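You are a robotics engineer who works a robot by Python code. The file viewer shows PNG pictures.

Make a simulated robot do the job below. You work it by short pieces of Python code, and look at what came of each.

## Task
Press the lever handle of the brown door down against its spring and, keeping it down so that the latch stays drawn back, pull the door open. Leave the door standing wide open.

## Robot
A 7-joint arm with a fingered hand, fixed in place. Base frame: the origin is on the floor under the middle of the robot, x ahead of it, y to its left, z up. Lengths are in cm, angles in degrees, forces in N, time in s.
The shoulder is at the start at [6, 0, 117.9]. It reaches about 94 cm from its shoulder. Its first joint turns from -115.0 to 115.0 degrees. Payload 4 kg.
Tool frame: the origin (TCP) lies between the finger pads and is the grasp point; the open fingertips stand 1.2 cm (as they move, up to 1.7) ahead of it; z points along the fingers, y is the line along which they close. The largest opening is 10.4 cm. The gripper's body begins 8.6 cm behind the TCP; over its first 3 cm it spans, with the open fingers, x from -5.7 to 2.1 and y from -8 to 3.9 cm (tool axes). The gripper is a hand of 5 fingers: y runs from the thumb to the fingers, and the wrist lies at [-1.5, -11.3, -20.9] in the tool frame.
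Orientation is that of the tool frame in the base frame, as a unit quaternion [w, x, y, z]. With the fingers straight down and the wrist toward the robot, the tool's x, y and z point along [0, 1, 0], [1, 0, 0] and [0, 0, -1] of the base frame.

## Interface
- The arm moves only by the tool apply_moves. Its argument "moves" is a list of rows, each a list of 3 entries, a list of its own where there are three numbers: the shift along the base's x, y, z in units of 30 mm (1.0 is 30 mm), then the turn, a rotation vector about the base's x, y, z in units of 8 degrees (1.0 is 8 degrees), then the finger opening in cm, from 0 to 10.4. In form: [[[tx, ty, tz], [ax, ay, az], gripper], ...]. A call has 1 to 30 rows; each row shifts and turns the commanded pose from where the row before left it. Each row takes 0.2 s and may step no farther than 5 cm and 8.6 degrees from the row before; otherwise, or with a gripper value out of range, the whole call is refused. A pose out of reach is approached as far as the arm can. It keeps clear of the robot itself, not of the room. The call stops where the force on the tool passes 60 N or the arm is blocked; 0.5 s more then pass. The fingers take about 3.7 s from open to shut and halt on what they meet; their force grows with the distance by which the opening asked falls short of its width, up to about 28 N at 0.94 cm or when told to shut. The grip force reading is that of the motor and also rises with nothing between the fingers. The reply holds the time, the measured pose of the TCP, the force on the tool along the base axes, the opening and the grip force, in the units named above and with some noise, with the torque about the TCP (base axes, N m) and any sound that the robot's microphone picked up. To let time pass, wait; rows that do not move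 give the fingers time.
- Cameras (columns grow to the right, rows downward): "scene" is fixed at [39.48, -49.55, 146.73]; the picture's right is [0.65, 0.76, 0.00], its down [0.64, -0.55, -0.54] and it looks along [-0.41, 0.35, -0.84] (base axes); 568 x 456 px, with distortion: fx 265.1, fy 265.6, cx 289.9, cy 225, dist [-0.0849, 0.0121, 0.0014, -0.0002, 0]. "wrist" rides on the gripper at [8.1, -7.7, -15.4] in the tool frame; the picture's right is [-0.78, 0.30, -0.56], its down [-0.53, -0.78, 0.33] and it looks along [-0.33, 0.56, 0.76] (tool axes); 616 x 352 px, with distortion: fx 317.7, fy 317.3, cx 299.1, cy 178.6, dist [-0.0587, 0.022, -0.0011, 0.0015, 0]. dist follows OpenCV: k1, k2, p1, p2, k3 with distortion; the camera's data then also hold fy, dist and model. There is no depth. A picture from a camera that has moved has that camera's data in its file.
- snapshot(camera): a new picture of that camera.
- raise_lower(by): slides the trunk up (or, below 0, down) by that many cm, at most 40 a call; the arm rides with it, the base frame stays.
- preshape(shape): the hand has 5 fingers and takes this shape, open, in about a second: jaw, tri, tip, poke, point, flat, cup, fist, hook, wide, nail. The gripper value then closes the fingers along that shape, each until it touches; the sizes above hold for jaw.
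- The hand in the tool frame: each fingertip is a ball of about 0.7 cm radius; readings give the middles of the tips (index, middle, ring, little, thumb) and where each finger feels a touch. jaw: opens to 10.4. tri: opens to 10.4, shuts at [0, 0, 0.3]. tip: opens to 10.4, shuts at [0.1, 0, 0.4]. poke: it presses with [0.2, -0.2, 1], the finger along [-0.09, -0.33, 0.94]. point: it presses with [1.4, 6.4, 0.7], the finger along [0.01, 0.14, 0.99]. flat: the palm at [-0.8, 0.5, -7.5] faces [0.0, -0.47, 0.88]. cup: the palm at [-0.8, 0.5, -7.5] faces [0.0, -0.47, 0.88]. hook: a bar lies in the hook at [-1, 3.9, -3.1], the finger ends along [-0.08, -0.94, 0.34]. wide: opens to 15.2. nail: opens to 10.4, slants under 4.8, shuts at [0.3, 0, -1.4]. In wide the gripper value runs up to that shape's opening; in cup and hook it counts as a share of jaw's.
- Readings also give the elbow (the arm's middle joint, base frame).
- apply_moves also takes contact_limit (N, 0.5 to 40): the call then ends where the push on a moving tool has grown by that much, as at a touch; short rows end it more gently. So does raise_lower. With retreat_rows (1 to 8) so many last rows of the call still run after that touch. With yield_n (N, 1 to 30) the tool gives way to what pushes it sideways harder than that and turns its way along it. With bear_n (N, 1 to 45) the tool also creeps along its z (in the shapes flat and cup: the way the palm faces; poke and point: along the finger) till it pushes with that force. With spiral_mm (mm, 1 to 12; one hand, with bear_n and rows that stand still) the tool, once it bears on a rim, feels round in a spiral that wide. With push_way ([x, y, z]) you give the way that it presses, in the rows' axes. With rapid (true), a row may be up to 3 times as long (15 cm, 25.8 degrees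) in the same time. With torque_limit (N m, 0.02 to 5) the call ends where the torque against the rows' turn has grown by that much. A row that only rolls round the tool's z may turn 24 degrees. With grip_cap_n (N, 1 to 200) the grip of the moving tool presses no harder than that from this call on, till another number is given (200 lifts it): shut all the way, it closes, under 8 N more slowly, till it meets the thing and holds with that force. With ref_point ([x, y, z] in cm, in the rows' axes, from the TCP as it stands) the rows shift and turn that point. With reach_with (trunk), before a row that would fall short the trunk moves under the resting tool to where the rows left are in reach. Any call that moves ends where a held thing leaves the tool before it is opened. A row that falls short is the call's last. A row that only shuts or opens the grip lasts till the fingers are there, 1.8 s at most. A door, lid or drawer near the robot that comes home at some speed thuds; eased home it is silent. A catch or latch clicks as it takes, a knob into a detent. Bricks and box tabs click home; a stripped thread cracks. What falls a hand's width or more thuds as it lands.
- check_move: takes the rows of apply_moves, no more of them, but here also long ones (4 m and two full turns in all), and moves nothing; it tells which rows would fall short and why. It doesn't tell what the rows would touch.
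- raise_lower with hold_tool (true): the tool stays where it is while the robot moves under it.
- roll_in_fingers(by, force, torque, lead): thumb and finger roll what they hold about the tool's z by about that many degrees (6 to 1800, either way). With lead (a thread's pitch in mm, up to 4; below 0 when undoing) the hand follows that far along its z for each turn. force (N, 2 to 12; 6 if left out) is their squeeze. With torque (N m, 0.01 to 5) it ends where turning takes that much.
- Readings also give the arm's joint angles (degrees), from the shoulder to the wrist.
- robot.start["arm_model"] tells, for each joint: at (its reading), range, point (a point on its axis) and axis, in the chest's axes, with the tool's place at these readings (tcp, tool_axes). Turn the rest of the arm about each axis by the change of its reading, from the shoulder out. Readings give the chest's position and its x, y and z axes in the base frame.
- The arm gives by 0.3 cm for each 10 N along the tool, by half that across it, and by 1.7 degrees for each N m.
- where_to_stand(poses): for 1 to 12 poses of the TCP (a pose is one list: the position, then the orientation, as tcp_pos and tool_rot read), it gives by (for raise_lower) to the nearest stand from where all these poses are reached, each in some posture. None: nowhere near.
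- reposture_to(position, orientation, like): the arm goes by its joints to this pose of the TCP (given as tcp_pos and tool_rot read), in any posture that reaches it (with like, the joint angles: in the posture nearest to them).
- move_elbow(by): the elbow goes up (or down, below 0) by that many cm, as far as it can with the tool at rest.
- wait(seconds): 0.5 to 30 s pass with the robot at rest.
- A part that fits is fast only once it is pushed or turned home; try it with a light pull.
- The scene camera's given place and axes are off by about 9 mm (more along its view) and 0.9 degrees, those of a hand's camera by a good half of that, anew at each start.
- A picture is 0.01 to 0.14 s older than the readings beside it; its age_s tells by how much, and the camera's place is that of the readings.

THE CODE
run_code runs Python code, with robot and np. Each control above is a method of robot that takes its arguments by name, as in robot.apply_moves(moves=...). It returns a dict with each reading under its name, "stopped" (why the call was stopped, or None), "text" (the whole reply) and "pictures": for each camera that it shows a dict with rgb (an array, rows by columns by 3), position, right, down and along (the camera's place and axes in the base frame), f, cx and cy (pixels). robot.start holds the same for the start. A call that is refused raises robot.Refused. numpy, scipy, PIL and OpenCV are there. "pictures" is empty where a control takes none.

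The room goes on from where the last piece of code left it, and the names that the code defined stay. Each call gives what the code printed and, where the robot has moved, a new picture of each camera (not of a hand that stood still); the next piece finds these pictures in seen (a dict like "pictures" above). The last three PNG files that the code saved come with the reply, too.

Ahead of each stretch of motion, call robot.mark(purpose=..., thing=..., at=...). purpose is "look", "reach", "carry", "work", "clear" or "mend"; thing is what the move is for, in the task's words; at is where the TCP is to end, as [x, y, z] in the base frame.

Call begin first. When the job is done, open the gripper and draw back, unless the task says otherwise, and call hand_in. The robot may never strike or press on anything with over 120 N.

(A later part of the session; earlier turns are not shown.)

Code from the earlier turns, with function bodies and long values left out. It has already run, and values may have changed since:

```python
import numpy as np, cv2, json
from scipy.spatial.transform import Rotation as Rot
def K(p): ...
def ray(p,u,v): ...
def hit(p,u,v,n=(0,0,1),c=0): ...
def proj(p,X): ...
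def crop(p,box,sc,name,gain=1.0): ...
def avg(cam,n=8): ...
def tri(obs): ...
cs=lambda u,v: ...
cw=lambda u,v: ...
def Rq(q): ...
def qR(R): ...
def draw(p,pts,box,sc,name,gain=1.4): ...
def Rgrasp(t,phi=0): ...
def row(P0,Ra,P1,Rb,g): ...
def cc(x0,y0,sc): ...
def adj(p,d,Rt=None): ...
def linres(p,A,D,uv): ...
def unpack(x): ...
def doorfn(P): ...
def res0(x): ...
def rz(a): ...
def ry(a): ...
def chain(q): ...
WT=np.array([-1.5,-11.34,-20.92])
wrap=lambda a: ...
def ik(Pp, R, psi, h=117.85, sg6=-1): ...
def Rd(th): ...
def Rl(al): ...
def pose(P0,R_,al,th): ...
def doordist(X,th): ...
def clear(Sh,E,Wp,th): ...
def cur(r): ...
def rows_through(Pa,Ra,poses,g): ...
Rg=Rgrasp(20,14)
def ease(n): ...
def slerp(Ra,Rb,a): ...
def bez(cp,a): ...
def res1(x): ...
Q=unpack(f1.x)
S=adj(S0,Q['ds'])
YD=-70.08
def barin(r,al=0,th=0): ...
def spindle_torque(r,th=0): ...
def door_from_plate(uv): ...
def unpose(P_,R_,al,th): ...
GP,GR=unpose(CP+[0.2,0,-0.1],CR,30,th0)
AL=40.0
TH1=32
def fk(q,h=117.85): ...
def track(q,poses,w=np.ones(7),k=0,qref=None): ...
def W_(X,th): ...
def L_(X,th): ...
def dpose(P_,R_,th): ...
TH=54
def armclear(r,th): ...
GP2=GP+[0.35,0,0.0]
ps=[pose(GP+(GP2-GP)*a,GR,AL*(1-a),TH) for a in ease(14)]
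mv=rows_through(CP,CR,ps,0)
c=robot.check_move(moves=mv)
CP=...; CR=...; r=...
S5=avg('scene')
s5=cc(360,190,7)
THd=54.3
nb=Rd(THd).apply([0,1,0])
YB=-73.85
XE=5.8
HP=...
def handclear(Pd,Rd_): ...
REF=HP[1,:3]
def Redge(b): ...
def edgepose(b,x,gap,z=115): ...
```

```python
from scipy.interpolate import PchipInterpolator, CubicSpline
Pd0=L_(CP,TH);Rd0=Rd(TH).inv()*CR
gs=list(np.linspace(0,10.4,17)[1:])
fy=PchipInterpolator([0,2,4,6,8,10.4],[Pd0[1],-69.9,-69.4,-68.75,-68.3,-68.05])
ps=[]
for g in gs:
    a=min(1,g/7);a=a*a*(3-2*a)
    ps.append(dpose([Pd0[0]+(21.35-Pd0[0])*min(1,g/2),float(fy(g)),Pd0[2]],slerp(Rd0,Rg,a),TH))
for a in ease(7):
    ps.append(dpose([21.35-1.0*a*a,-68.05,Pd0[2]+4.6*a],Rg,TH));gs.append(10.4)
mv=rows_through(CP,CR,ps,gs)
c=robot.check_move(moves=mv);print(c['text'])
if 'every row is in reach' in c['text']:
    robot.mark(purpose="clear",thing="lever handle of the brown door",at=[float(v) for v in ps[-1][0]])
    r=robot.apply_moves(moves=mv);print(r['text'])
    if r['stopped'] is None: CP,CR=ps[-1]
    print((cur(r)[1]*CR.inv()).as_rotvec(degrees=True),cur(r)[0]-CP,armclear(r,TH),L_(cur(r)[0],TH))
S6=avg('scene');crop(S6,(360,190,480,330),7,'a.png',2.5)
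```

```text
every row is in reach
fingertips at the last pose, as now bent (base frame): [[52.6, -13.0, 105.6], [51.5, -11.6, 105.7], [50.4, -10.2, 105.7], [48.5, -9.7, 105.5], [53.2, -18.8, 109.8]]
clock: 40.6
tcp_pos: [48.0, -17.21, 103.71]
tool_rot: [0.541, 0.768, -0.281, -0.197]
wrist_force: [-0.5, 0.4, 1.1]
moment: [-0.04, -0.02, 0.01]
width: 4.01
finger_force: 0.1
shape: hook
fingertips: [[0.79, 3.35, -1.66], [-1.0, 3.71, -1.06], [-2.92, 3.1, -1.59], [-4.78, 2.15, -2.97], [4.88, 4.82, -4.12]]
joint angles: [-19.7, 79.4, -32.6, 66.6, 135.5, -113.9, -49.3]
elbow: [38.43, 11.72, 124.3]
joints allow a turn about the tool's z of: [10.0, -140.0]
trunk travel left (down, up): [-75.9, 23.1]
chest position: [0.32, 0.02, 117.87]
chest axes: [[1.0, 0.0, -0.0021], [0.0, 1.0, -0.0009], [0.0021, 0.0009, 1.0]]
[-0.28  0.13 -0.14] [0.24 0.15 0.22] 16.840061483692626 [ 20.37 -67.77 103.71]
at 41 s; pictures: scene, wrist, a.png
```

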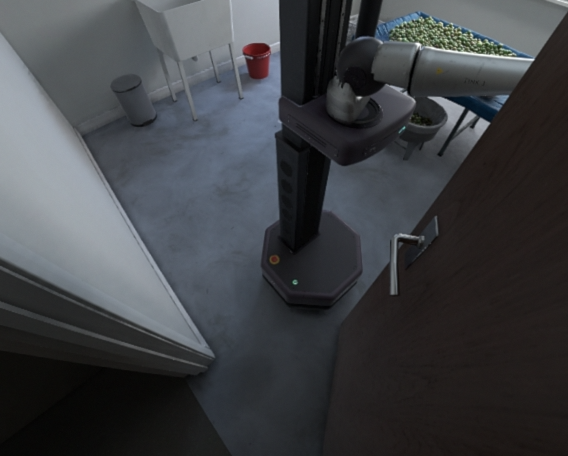

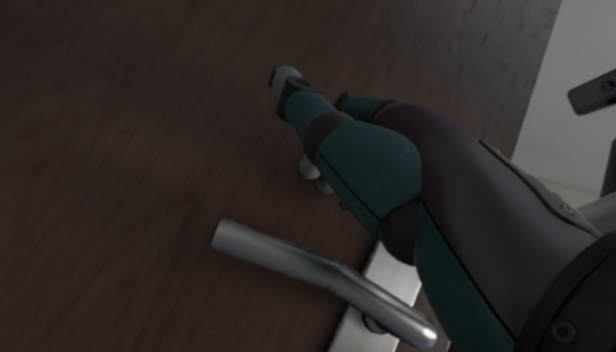

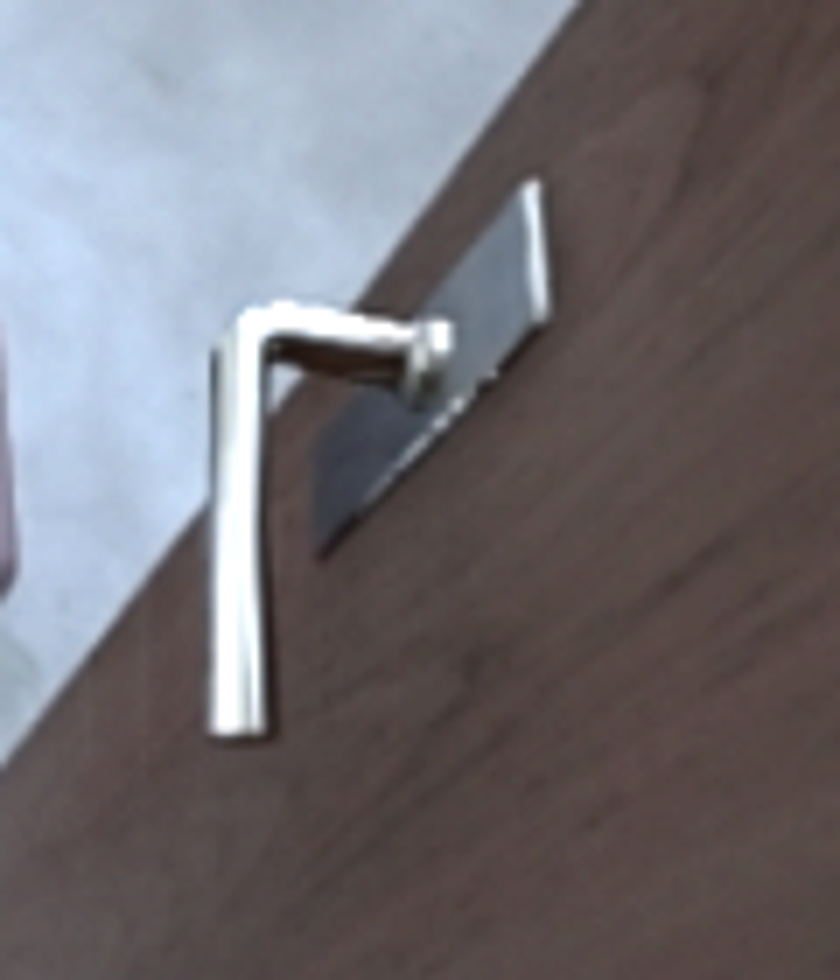

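```python
r6=r;THd=54.1
Pd0=L_(CP,THd);Rd0=Rd(THd).inv()*CR
Pe,Re=edgepose(20,9.8,0.9)
ref0=Pd0+Rd0.apply(REF);ref1=Pe+Re.apply(REF);print(ref0,ref1,(Re*Rd0.inv()).magnitude()*57.3)
wp=np.array([ref0,[16.3,-66.3,108.8],[9,-64.8,112.5],[3,-67,114.5],[1.3,-72.3,115],[3.6,-76.3,115],ref1])
u=np.r_[0,np.cumsum(np.linalg.norm(np.diff(wp,axis=0),axis=1))];u/=u[-1];print(u)
sp_=CubicSpline(u,wp,bc_type='natural');fr=PchipInterpolator([0,.15,.4,.6,.8,1],[0,.15,.52,.8,.96,1])
pd=[]
for a in ease(30):
    R_=slerp(Rd0,Re,float(fr(a)));pd.append((sp_(a)-R_.apply(REF),R_))
ps=[dpose(p_,R_,THd) for p_,R_ in pd]
qs=track(r['joint angles'],ps)
for (p_,R_),q in zip(pd,qs):
    k=fk(q);print((p_+R_.apply(REF)).round(1),handclear(p_,R_),q.round(),k[4].round(),k[5].round(),round(clear(*k[3:],THd),1))
mv=rows_through(CP,CR,ps,10.4);print(max(np.linalg.norm(m[1]) for m in mv)*8)
c=robot.check_move(moves=mv);print(c['text'])
```

```text
[ 19.43 -68.82 107.33] [  9.8  -76.17 115.  ] 112.23003285095261
[0.   0.12 0.35 0.54 0.7  0.83 1.  ]
[ 19.3 -68.7 107.4] (0.5, 6, 3.5) [ -20.   80.  -32.   67.  136. -114.  -49.] [ 38.  12. 124.] [ 62.   2. 100.] 16.8
[ 19.1 -68.5 107.5] (0.7, 6, 3.5) [ -20.   79.  -32.   67.  136. -114.  -48.] [ 38.  12. 124.] [ 62.   2. 100.] 17.0
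[ 18.7 -68.2 107.7] (1.0, 6, 3.5) [ -21.   78.  -32.   67.  136. -113.  -47.] [ 38.  12. 125.] [ 62.   3. 101.] 17.4
[ 18.2 -67.7 107.9] (1.4, 6, 3.5) [ -22.   77.  -32.   68.  137. -113.  -46.] [ 38.  13. 125.] [ 62.   4. 102.] 17.9
[ 17.5 -67.2 108.2] (1.9, 7, 3.7) [ -24.   76.  -32.   69.  137. -112.  -43.] [ 37.  14. 126.] [ 61.   5. 102.] 18.6
[ 16.7 -66.6 108.6] (2.4, 7, 3.9) [ -25.   75.  -32.   70.  138. -111.  -41.] [ 36.  14. 127.] [ 61.   7. 104.] 19.4
[ 15.8 -66.  109.1] (2.8, 7, 4.3) [ -27.   72.  -32.   72.  139. -110.  -37.] [ 36.  15. 128.] [ 60.   8. 105.] 20.3
[ 14.7 -65.5 109.6] (3.1, 7, 4.9) [ -30.   70.  -33.   75.  140. -108.  -33.] [ 34.  16. 130.] [ 60.  10. 106.] 21.4
[ 13.5 -65.1 110.3] (3.3, 7, 5.8) [ -33.   67.  -33.   78.  140. -105.  -28.] [ 33.  18. 132.] [ 58.  12. 108.] 22.5
[ 12.1 -64.9 111. ] (3.4, 7, 6.6) [ -37.   63.  -34.   82.  141. -102.  -22.] [ 31.  19. 134.] [ 56.  14. 110.] 23.6
[ 10.6 -64.8 111.8] (3.3, 7, 7.6) [-41.  59. -34.  87. 141. -99. -15.] [ 29.  20. 136.] [ 54.  16. 112.] 24.7
[  9.  -64.8 112.5] (3.0, 7, 8.8) [-46.  56. -35.  92. 141. -96.  -7.] [ 26.  21. 138.] [ 51.  18. 113.] 25.7
[  7.3 -65.  113.2] (2.7, 7, 10.1) [-52.  52. -36.  97. 140. -93.   0.] [ 23.  22. 139.] [ 48.  20. 115.] 26.8
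[  5.6 -65.4 113.7] (2.4, 6, 11.4) [-57.  49. -38. 102. 139. -90.   8.] [ 20.  22. 141.] [ 44.  21. 116.] 27.7
[  4.1 -66.1 114.2] (2.3, 6, 12.6) [-63.  46. -39. 108. 137. -87.  17.] [ 17.  22. 142.] [ 41.  22. 116.] 28.5
[  2.8 -67.2 114.6] (2.7, 6, 13.7) [-68.  43. -40. 114. 136. -85.  26.] [ 15.  22. 144.] [ 37.  22. 117.] 28.8
[  1.8 -68.7 114.8] (3.4, 6, 14.7) [-73.  41. -41. 119. 134. -83.  34.] [ 13.  22. 144.] [ 34.  22. 116.] 28.9
[  1.3 -70.4 114.9] (3.8, 1, 15.5) [-78.  39. -42. 125. 132. -81.  42.] [ 11.  21. 145.] [ 31.  21. 116.] 28.7
[  1.3 -72.2 115. ] (3.8, 1, 16.2) [-81.  38. -43. 130. 131. -79.  49.] [  9.  21. 146.] [ 28.  20. 116.] 28.3
[  1.7 -73.9 115. ] (3.4, 1, 16.6) [-83.  37. -44. 134. 128. -77.  55.] [  8.  21. 146.] [ 26.  19. 116.] 27.6
[  2.5 -75.3 115. ] (2.9, 1, 16.7) [-84.  37. -45. 138. 126. -75.  60.] [  8.  21. 146.] [ 25.  17. 115.] 26.8
[  3.6 -76.3 115. ] (2.6, 1, 16.5) [-84.  37. -46. 140. 124. -73.  63.] [  8.  21. 146.] [ 24.  15. 115.] 25.7
[  4.7 -76.7 115. ] (2.4, 1, 16.1) [-83.  38. -48. 141. 121. -70.  66.] [  9.  21. 145.] [ 24.  14. 115.] 24.6
[  5.8 -76.8 115. ] (2.1, 2, 15.5) [-81.  39. -49. 142. 118. -68.  68.] [  9.  22. 145.] [ 24.  13. 115.] 23.5
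[  6.9 -76.8 115. ] (1.9, 3, 14.9) [-80.  40. -50. 142. 116. -66.  69.] [ 10.  22. 145.] [ 25.  12. 115.] 22.5
[  7.9 -76.6 115. ] (1.4, 3, 14.3) [-78.  41. -51. 142. 114. -64.  70.] [ 11.  22. 144.] [ 26.  12. 115.] 21.6
[  8.7 -76.4 115. ] (1.2, 3, 13.9) [-77.  42. -52. 141. 112. -63.  71.] [ 11.  23. 144.] [ 26.  11. 115.] 20.8
[  9.3 -76.3 115. ] (1.0, 3, 13.5) [-76.  42. -52. 141. 111. -62.  71.] [ 12.  23. 144.] [ 27.  11. 115.] 20.2
[  9.7 -76.2 115. ] (0.9, 3, 13.3) [-75.  42. -52. 141. 110. -62.  71.] [ 12.  23. 144.] [ 27.  10. 115.] 19.8
[  9.8 -76.2 115. ] (0.9, 3, 13.3) [-75.  43. -52. 141. 110. -62.  71.] [ 12.  23. 144.] [ 27.  10. 115.] 19.7
8.499220926185853
every row is in reach
fingertips at the last pose, as now bent (base frame): [[34.9, -12.7, 117.1], [35.2, -13.4, 115.3], [35.1, -12.6, 113.5], [34.5, -10.9, 111.6], [32.0, -12.6, 121.2]]
at 41 s; pictures: scene, wrist
```

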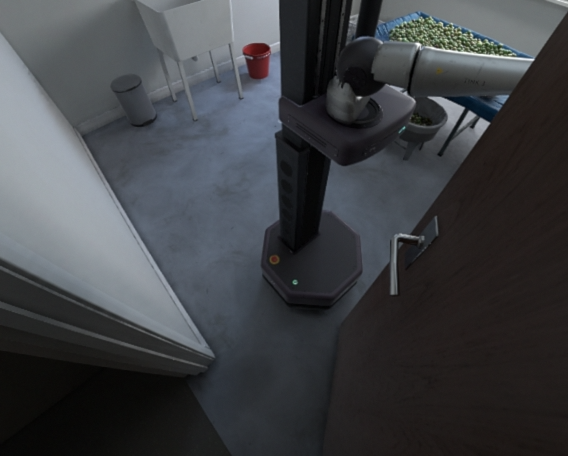

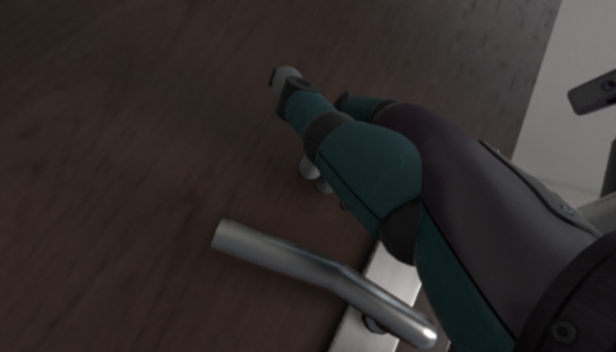

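```python
W6=adj(seen['wrist'],Q['dw'],cur(r6)[1])
o,d=ray(W6,580,105)
print([ (o+d*t).round() for t in(50,60,70,80,90)])
dm=min(np.linalg.norm(np.cross(fk(q)[4]-o,d)) for q in qs);print('elbow to head-camera ray',dm)
if dm>10:
    robot.mark(purpose="reach",thing="edge of the brown door",at=[float(v) for v in ps[-1][0]])
    r=robot.apply_moves(moves=mv);print(r['text'])
    if r['stopped'] is None: CP,CR=ps[-1]
    print((cur(r)[1]*CR.inv()).as_rotvec(degrees=True),cur(r)[0]-CP,armclear(r,THd),[L_(cur(r)[0]+cur(r)[1].apply(t),THd) for t in r['fingertips']])
    S7=avg('scene');crop(S7,(360,90,520,330),5,'a.png',2.5)
```

```text
[array([ 28.,  -1., 134.]), array([ 20.,   0., 140.]), array([ 13.,   2., 147.]), array([  5.,   4., 153.]), array([ -2.,   5., 160.])]
elbow to head-camera ray 14.989587904308543
clock: 46.9
tcp_pos: [38.16, -10.88, 116.31]
tool_rot: [0.21, 0.678, -0.209, 0.673]
wrist_force: [0.6, 1.2, 0.4]
moment: [-0.01, 0.0, -0.02]
width: 4.01
finger_force: 0.0
shape: hook
fingertips: [[0.79, 3.35, -1.66], [-1.0, 3.71, -1.06], [-2.92, 3.1, -1.59], [-4.78, 2.15, -2.97], [4.88, 4.82, -4.12]]
joint angles: [-74.5, 41.2, -52.7, 140.3, 109.6, -62.1, 69.9]
elbow: [12.05, 22.31, 144.3]
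joints allow a turn about the tool's z of: [80.0, -80.0]
trunk travel left (down, up): [-75.9, 23.1]
chest position: [0.11, 0.08, 117.91]
chest axes: [[1.0, 0.0, -0.0007], [0.0, 1.0, -0.0013], [0.0007, 0.0013, 1.0]]
[ 0.04  0.41 -0.36] [0.21 0.04 0.26] 19.612984880761623 [array([  9.04, -75.85, 117.12]), array([  9.72, -75.99, 115.33]), array([  9.  , -75.61, 113.41]), array([  7.37, -75.19, 111.56]), array([  7.24, -78.04, 121.23])]
at 47 s; pictures: scene, wrist, a.png
```

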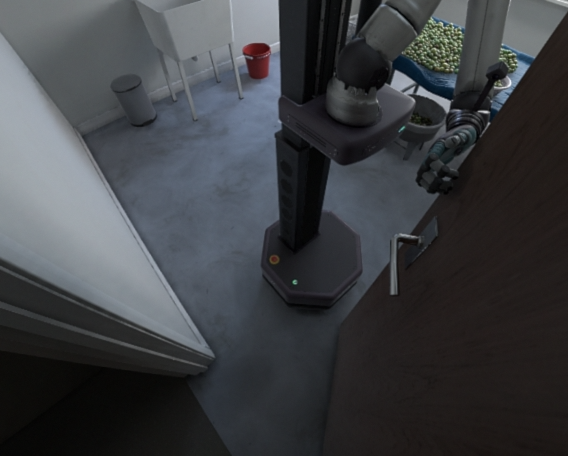

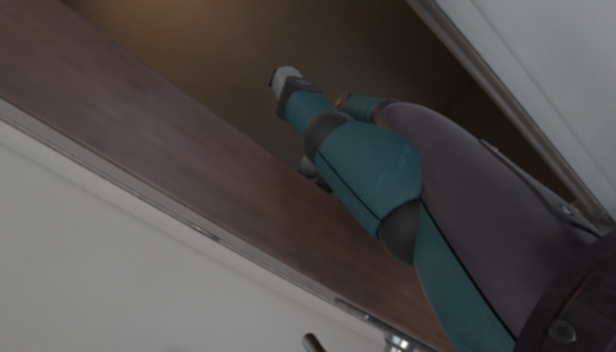

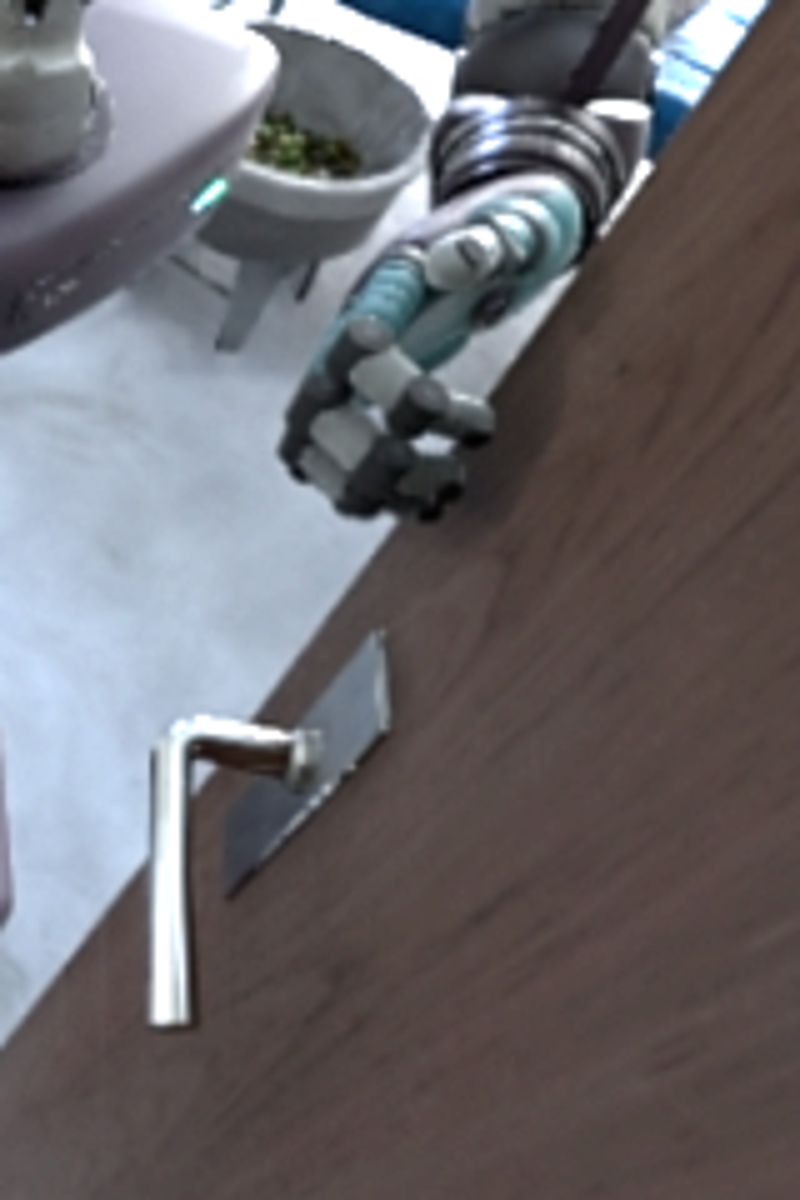

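```python
v=np.r_[[.08,.18,.32,.5,.7,.88],np.ones(9),np.linspace(1,0,17)[1:-1]];A_=np.cumsum(v)/v.sum()
THe=87.0;ps=[];ths=[]
for a in A_:
    th=(THd-0.7)+(THe-THd+0.7)*a
    ps.append(dpose(*edgepose(20+50*a,9.8+1.2*a,0),th));ths.append(th)
qs=track(r['joint angles'],ps)
for th,q in list(zip(ths,qs))[2::3]:
    k=fk(q);print(round(th,1),q.round(),k[4].round(),k[5].round(),round(clear(*k[3:],th),1))
mv=rows_through(CP,CR,ps,10.4)
c=robot.check_move(moves=mv);print(len(mv),c['text'])
if 'every row is in reach' in c['text']:
    robot.mark(purpose="work",thing="brown door",at=[float(v) for v in ps[-1][0]])
    r=robot.apply_moves(moves=mv);print(r['text'])
    if r['stopped'] is None: CP,CR=ps[-1]
    S8=avg('scene');crop(S8,(400,170,568,456),4,'a.png',2.5)
```

```text
54.4 [-75.  43. -52. 139. 110. -62.  71.] [ 12.  23. 144.] [ 28.  11. 115.] 19.9
58.1 [-73.  44. -50. 132. 111. -63.  66.] [ 13.  23. 143.] [ 31.  13. 115.] 20.2
63.3 [-70.  47. -48. 121. 113. -64.  59.] [ 15.  24. 142.] [ 36.  17. 115.] 20.4
68.6 [-65.  51. -46. 110. 113. -63.  54.] [ 17.  25. 140.] [ 41.  19. 115.] 20.3
73.8 [-60.  55. -45.  99. 114. -63.  48.] [ 20.  25. 138.] [ 46.  21. 115.] 20.3
78.5 [-55.  59. -44.  88. 114. -62.  43.] [ 23.  25. 136.] [ 51.  22. 115.] 20.4
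82.1 [-50.  63. -42.  79. 114. -61.  39.] [ 26.  24. 134.] [ 55.  23. 115.] 20.5
84.7 [-47.  65. -42.  71. 115. -60.  36.] [ 28.  23. 132.] [ 58.  23. 115.] 20.7
86.3 [-45.  67. -41.  67. 115. -60.  34.] [ 29.  23. 131.] [ 60.  23. 115.] 20.8
87.0 [-44.  68. -41.  65. 115. -60.  33.] [ 29.  22. 131.] [ 60.  23. 115.] 20.8
30 every row is in reach
fingertips at the last pose, as now bent (base frame): [[74.6, 3.5, 117.1], [75.2, 3.0, 115.3], [74.8, 3.7, 113.5], [73.7, 5.1, 111.6], [71.9, 2.7, 121.2]]
clock: 53.4
tcp_pos: [77.14, 6.2, 116.28]
tool_rot: [0.107, 0.7, -0.106, 0.698]
wrist_force: [0.0, 0.4, -0.4]
moment: [-0.02, 0.0, 0.01]
width: 3.98
finger_force: 0.0
shape: hook
fingertips: [[0.79, 3.35, -1.66], [-1.0, 3.71, -1.06], [-2.92, 3.1, -1.59], [-4.78, 2.15, -2.97], [4.88, 4.82, -4.12]]
touch: [-, [-0.73, 3.24, -0.27], -, -, -]
joint angles: [-43.0, 67.1, -39.7, 64.7, 114.5, -60.8, 32.6]
elbow: [29.56, 21.96, 131.29]
joints allow a turn about the tool's z of: [360.0, -280.0]
trunk travel left (down, up): [-75.9, 23.1]
chest position: [0.2, 0.3, 117.82]
chest axes: [[1.0, 0.0, -0.0019], [0.0, 1.0, -0.0016], [0.0019, 0.0016, 1.0]]
at 53 s; pictures: scene, wrist, a.png
```

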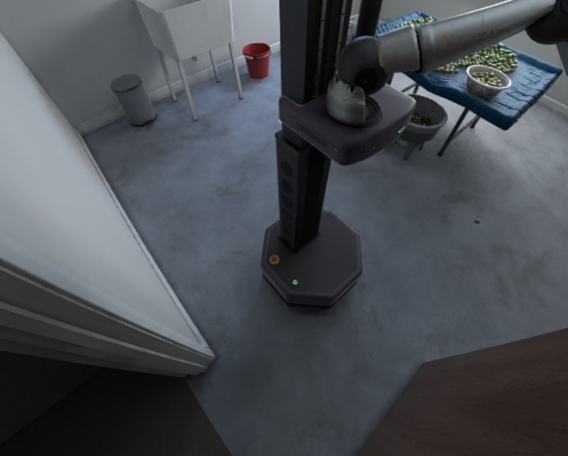

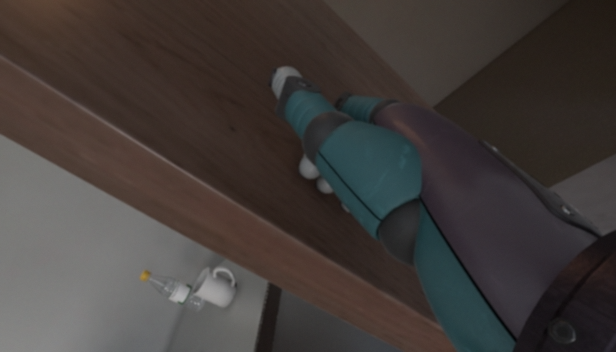

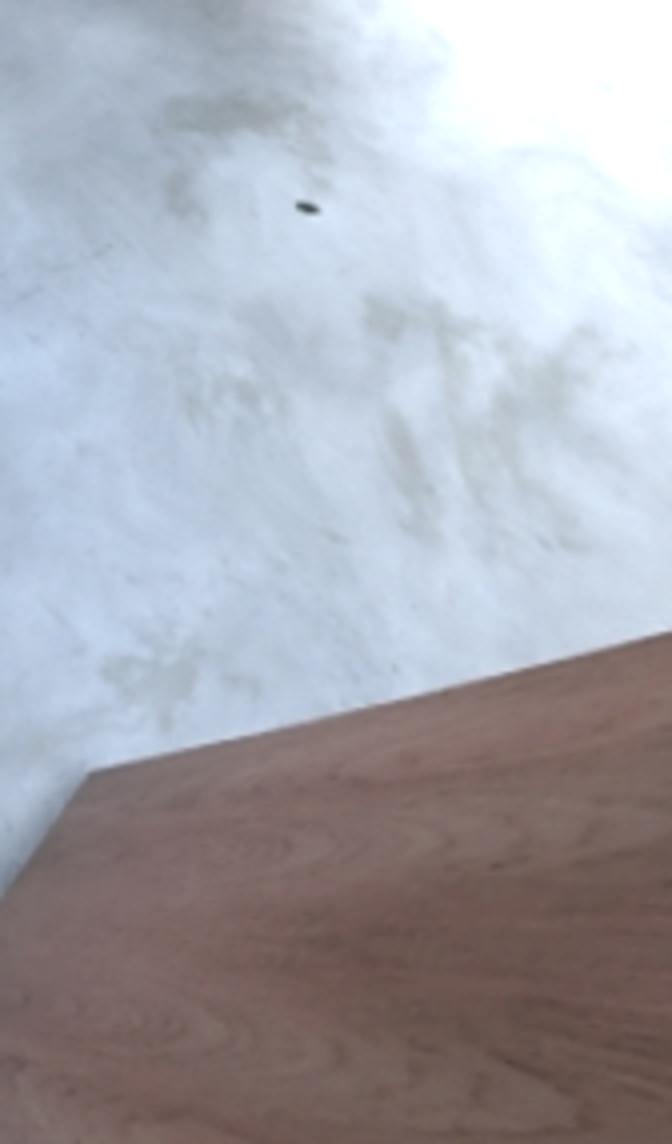

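```python
Pend=CP+[-15,4,0]
ps=[(CP+(Pend-CP)*a,CR) for a in ease(10)]
robot.mark(purpose="clear",thing="brown door",at=[float(v) for v in Pend])
r=robot.apply_moves(moves=rows_through(CP,CR,ps,10.4));print(r['text'])
CP=Pend
S9=avg('scene')
import time;time.sleep(2)
S10=avg('scene')
def edge_row(p):
    out=[]
    for u_ in(450,500,550):
        g=p['rgb'][310:375,u_-2:u_+3,2].astype(float).mean(1);d=np.maximum(-np.diff(g),0);i=d.argmax();w=d[i-2:i+3]
        out.append(round(310.5+float((w*np.arange(i-2,i+3)).sum()/w.sum()),2))
    return out
print(edge_row(S8),edge_row(S9),edge_row(S10))
a_=hit(S,422,362.5,(0,0,1),.8);b_=hit(S,357,454,(0,0,1),.8);print(a_,b_,'door angle',np.degrees(np.arctan2((a_-b_)[1],-(a_-b_)[0])))
```

```text
clock: 55.8
tcp_pos: [62.15, 10.18, 116.37]
tool_rot: [0.104, 0.7, -0.105, 0.699]
wrist_force: [-0.7, -0.7, 0.5]
moment: [-0.01, 0.03, 0.02]
width: 3.98
finger_force: 0.0
shape: hook
fingertips: [[0.79, 3.35, -1.66], [-1.0, 3.71, -1.06], [-2.92, 3.1, -1.59], [-4.78, 2.15, -2.97], [4.88, 4.82, -4.12]]
joint angles: [-63.7, 55.5, -42.1, 93.8, 113.3, -65.0, 45.6]
elbow: [18.89, 25.63, 137.88]
joints allow a turn about the tool's z of: [160.0, -250.0]
trunk travel left (down, up): [-75.9, 23.1]
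chest position: [0.16, 0.23, 117.96]
chest axes: [[1.0, 0.0, -0.0012], [0.0, 1.0, -0.0019], [0.0012, 0.0019, 1.0]]
[355.95, 344.29, 331.72] [356.02, 344.39, 331.82] [356.03, 344.39, 331.82]
[76.35  8.29  0.8 ] [ 79.51 -43.97   0.8 ] door angle 86.53987999864059
at 56 s; pictures: scene, wrist
```

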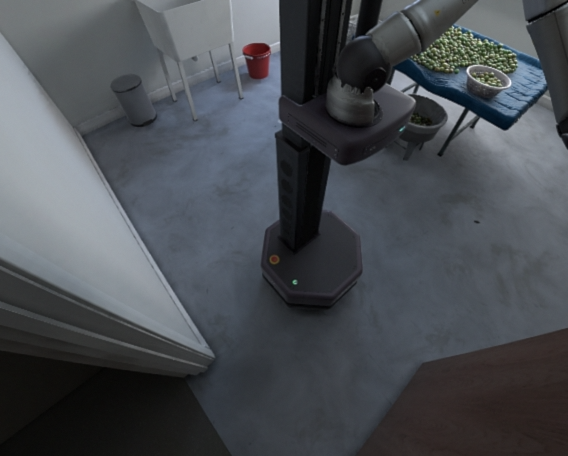

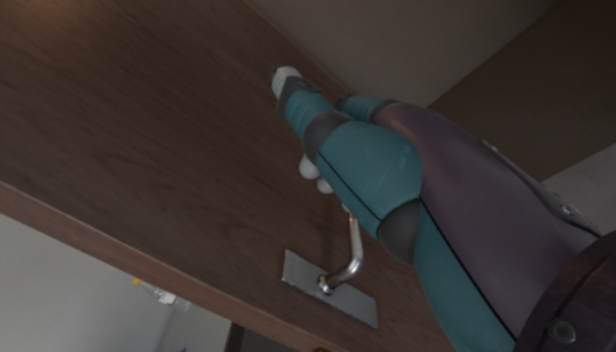

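Request:
hand_in()

```text
Handed in.
```

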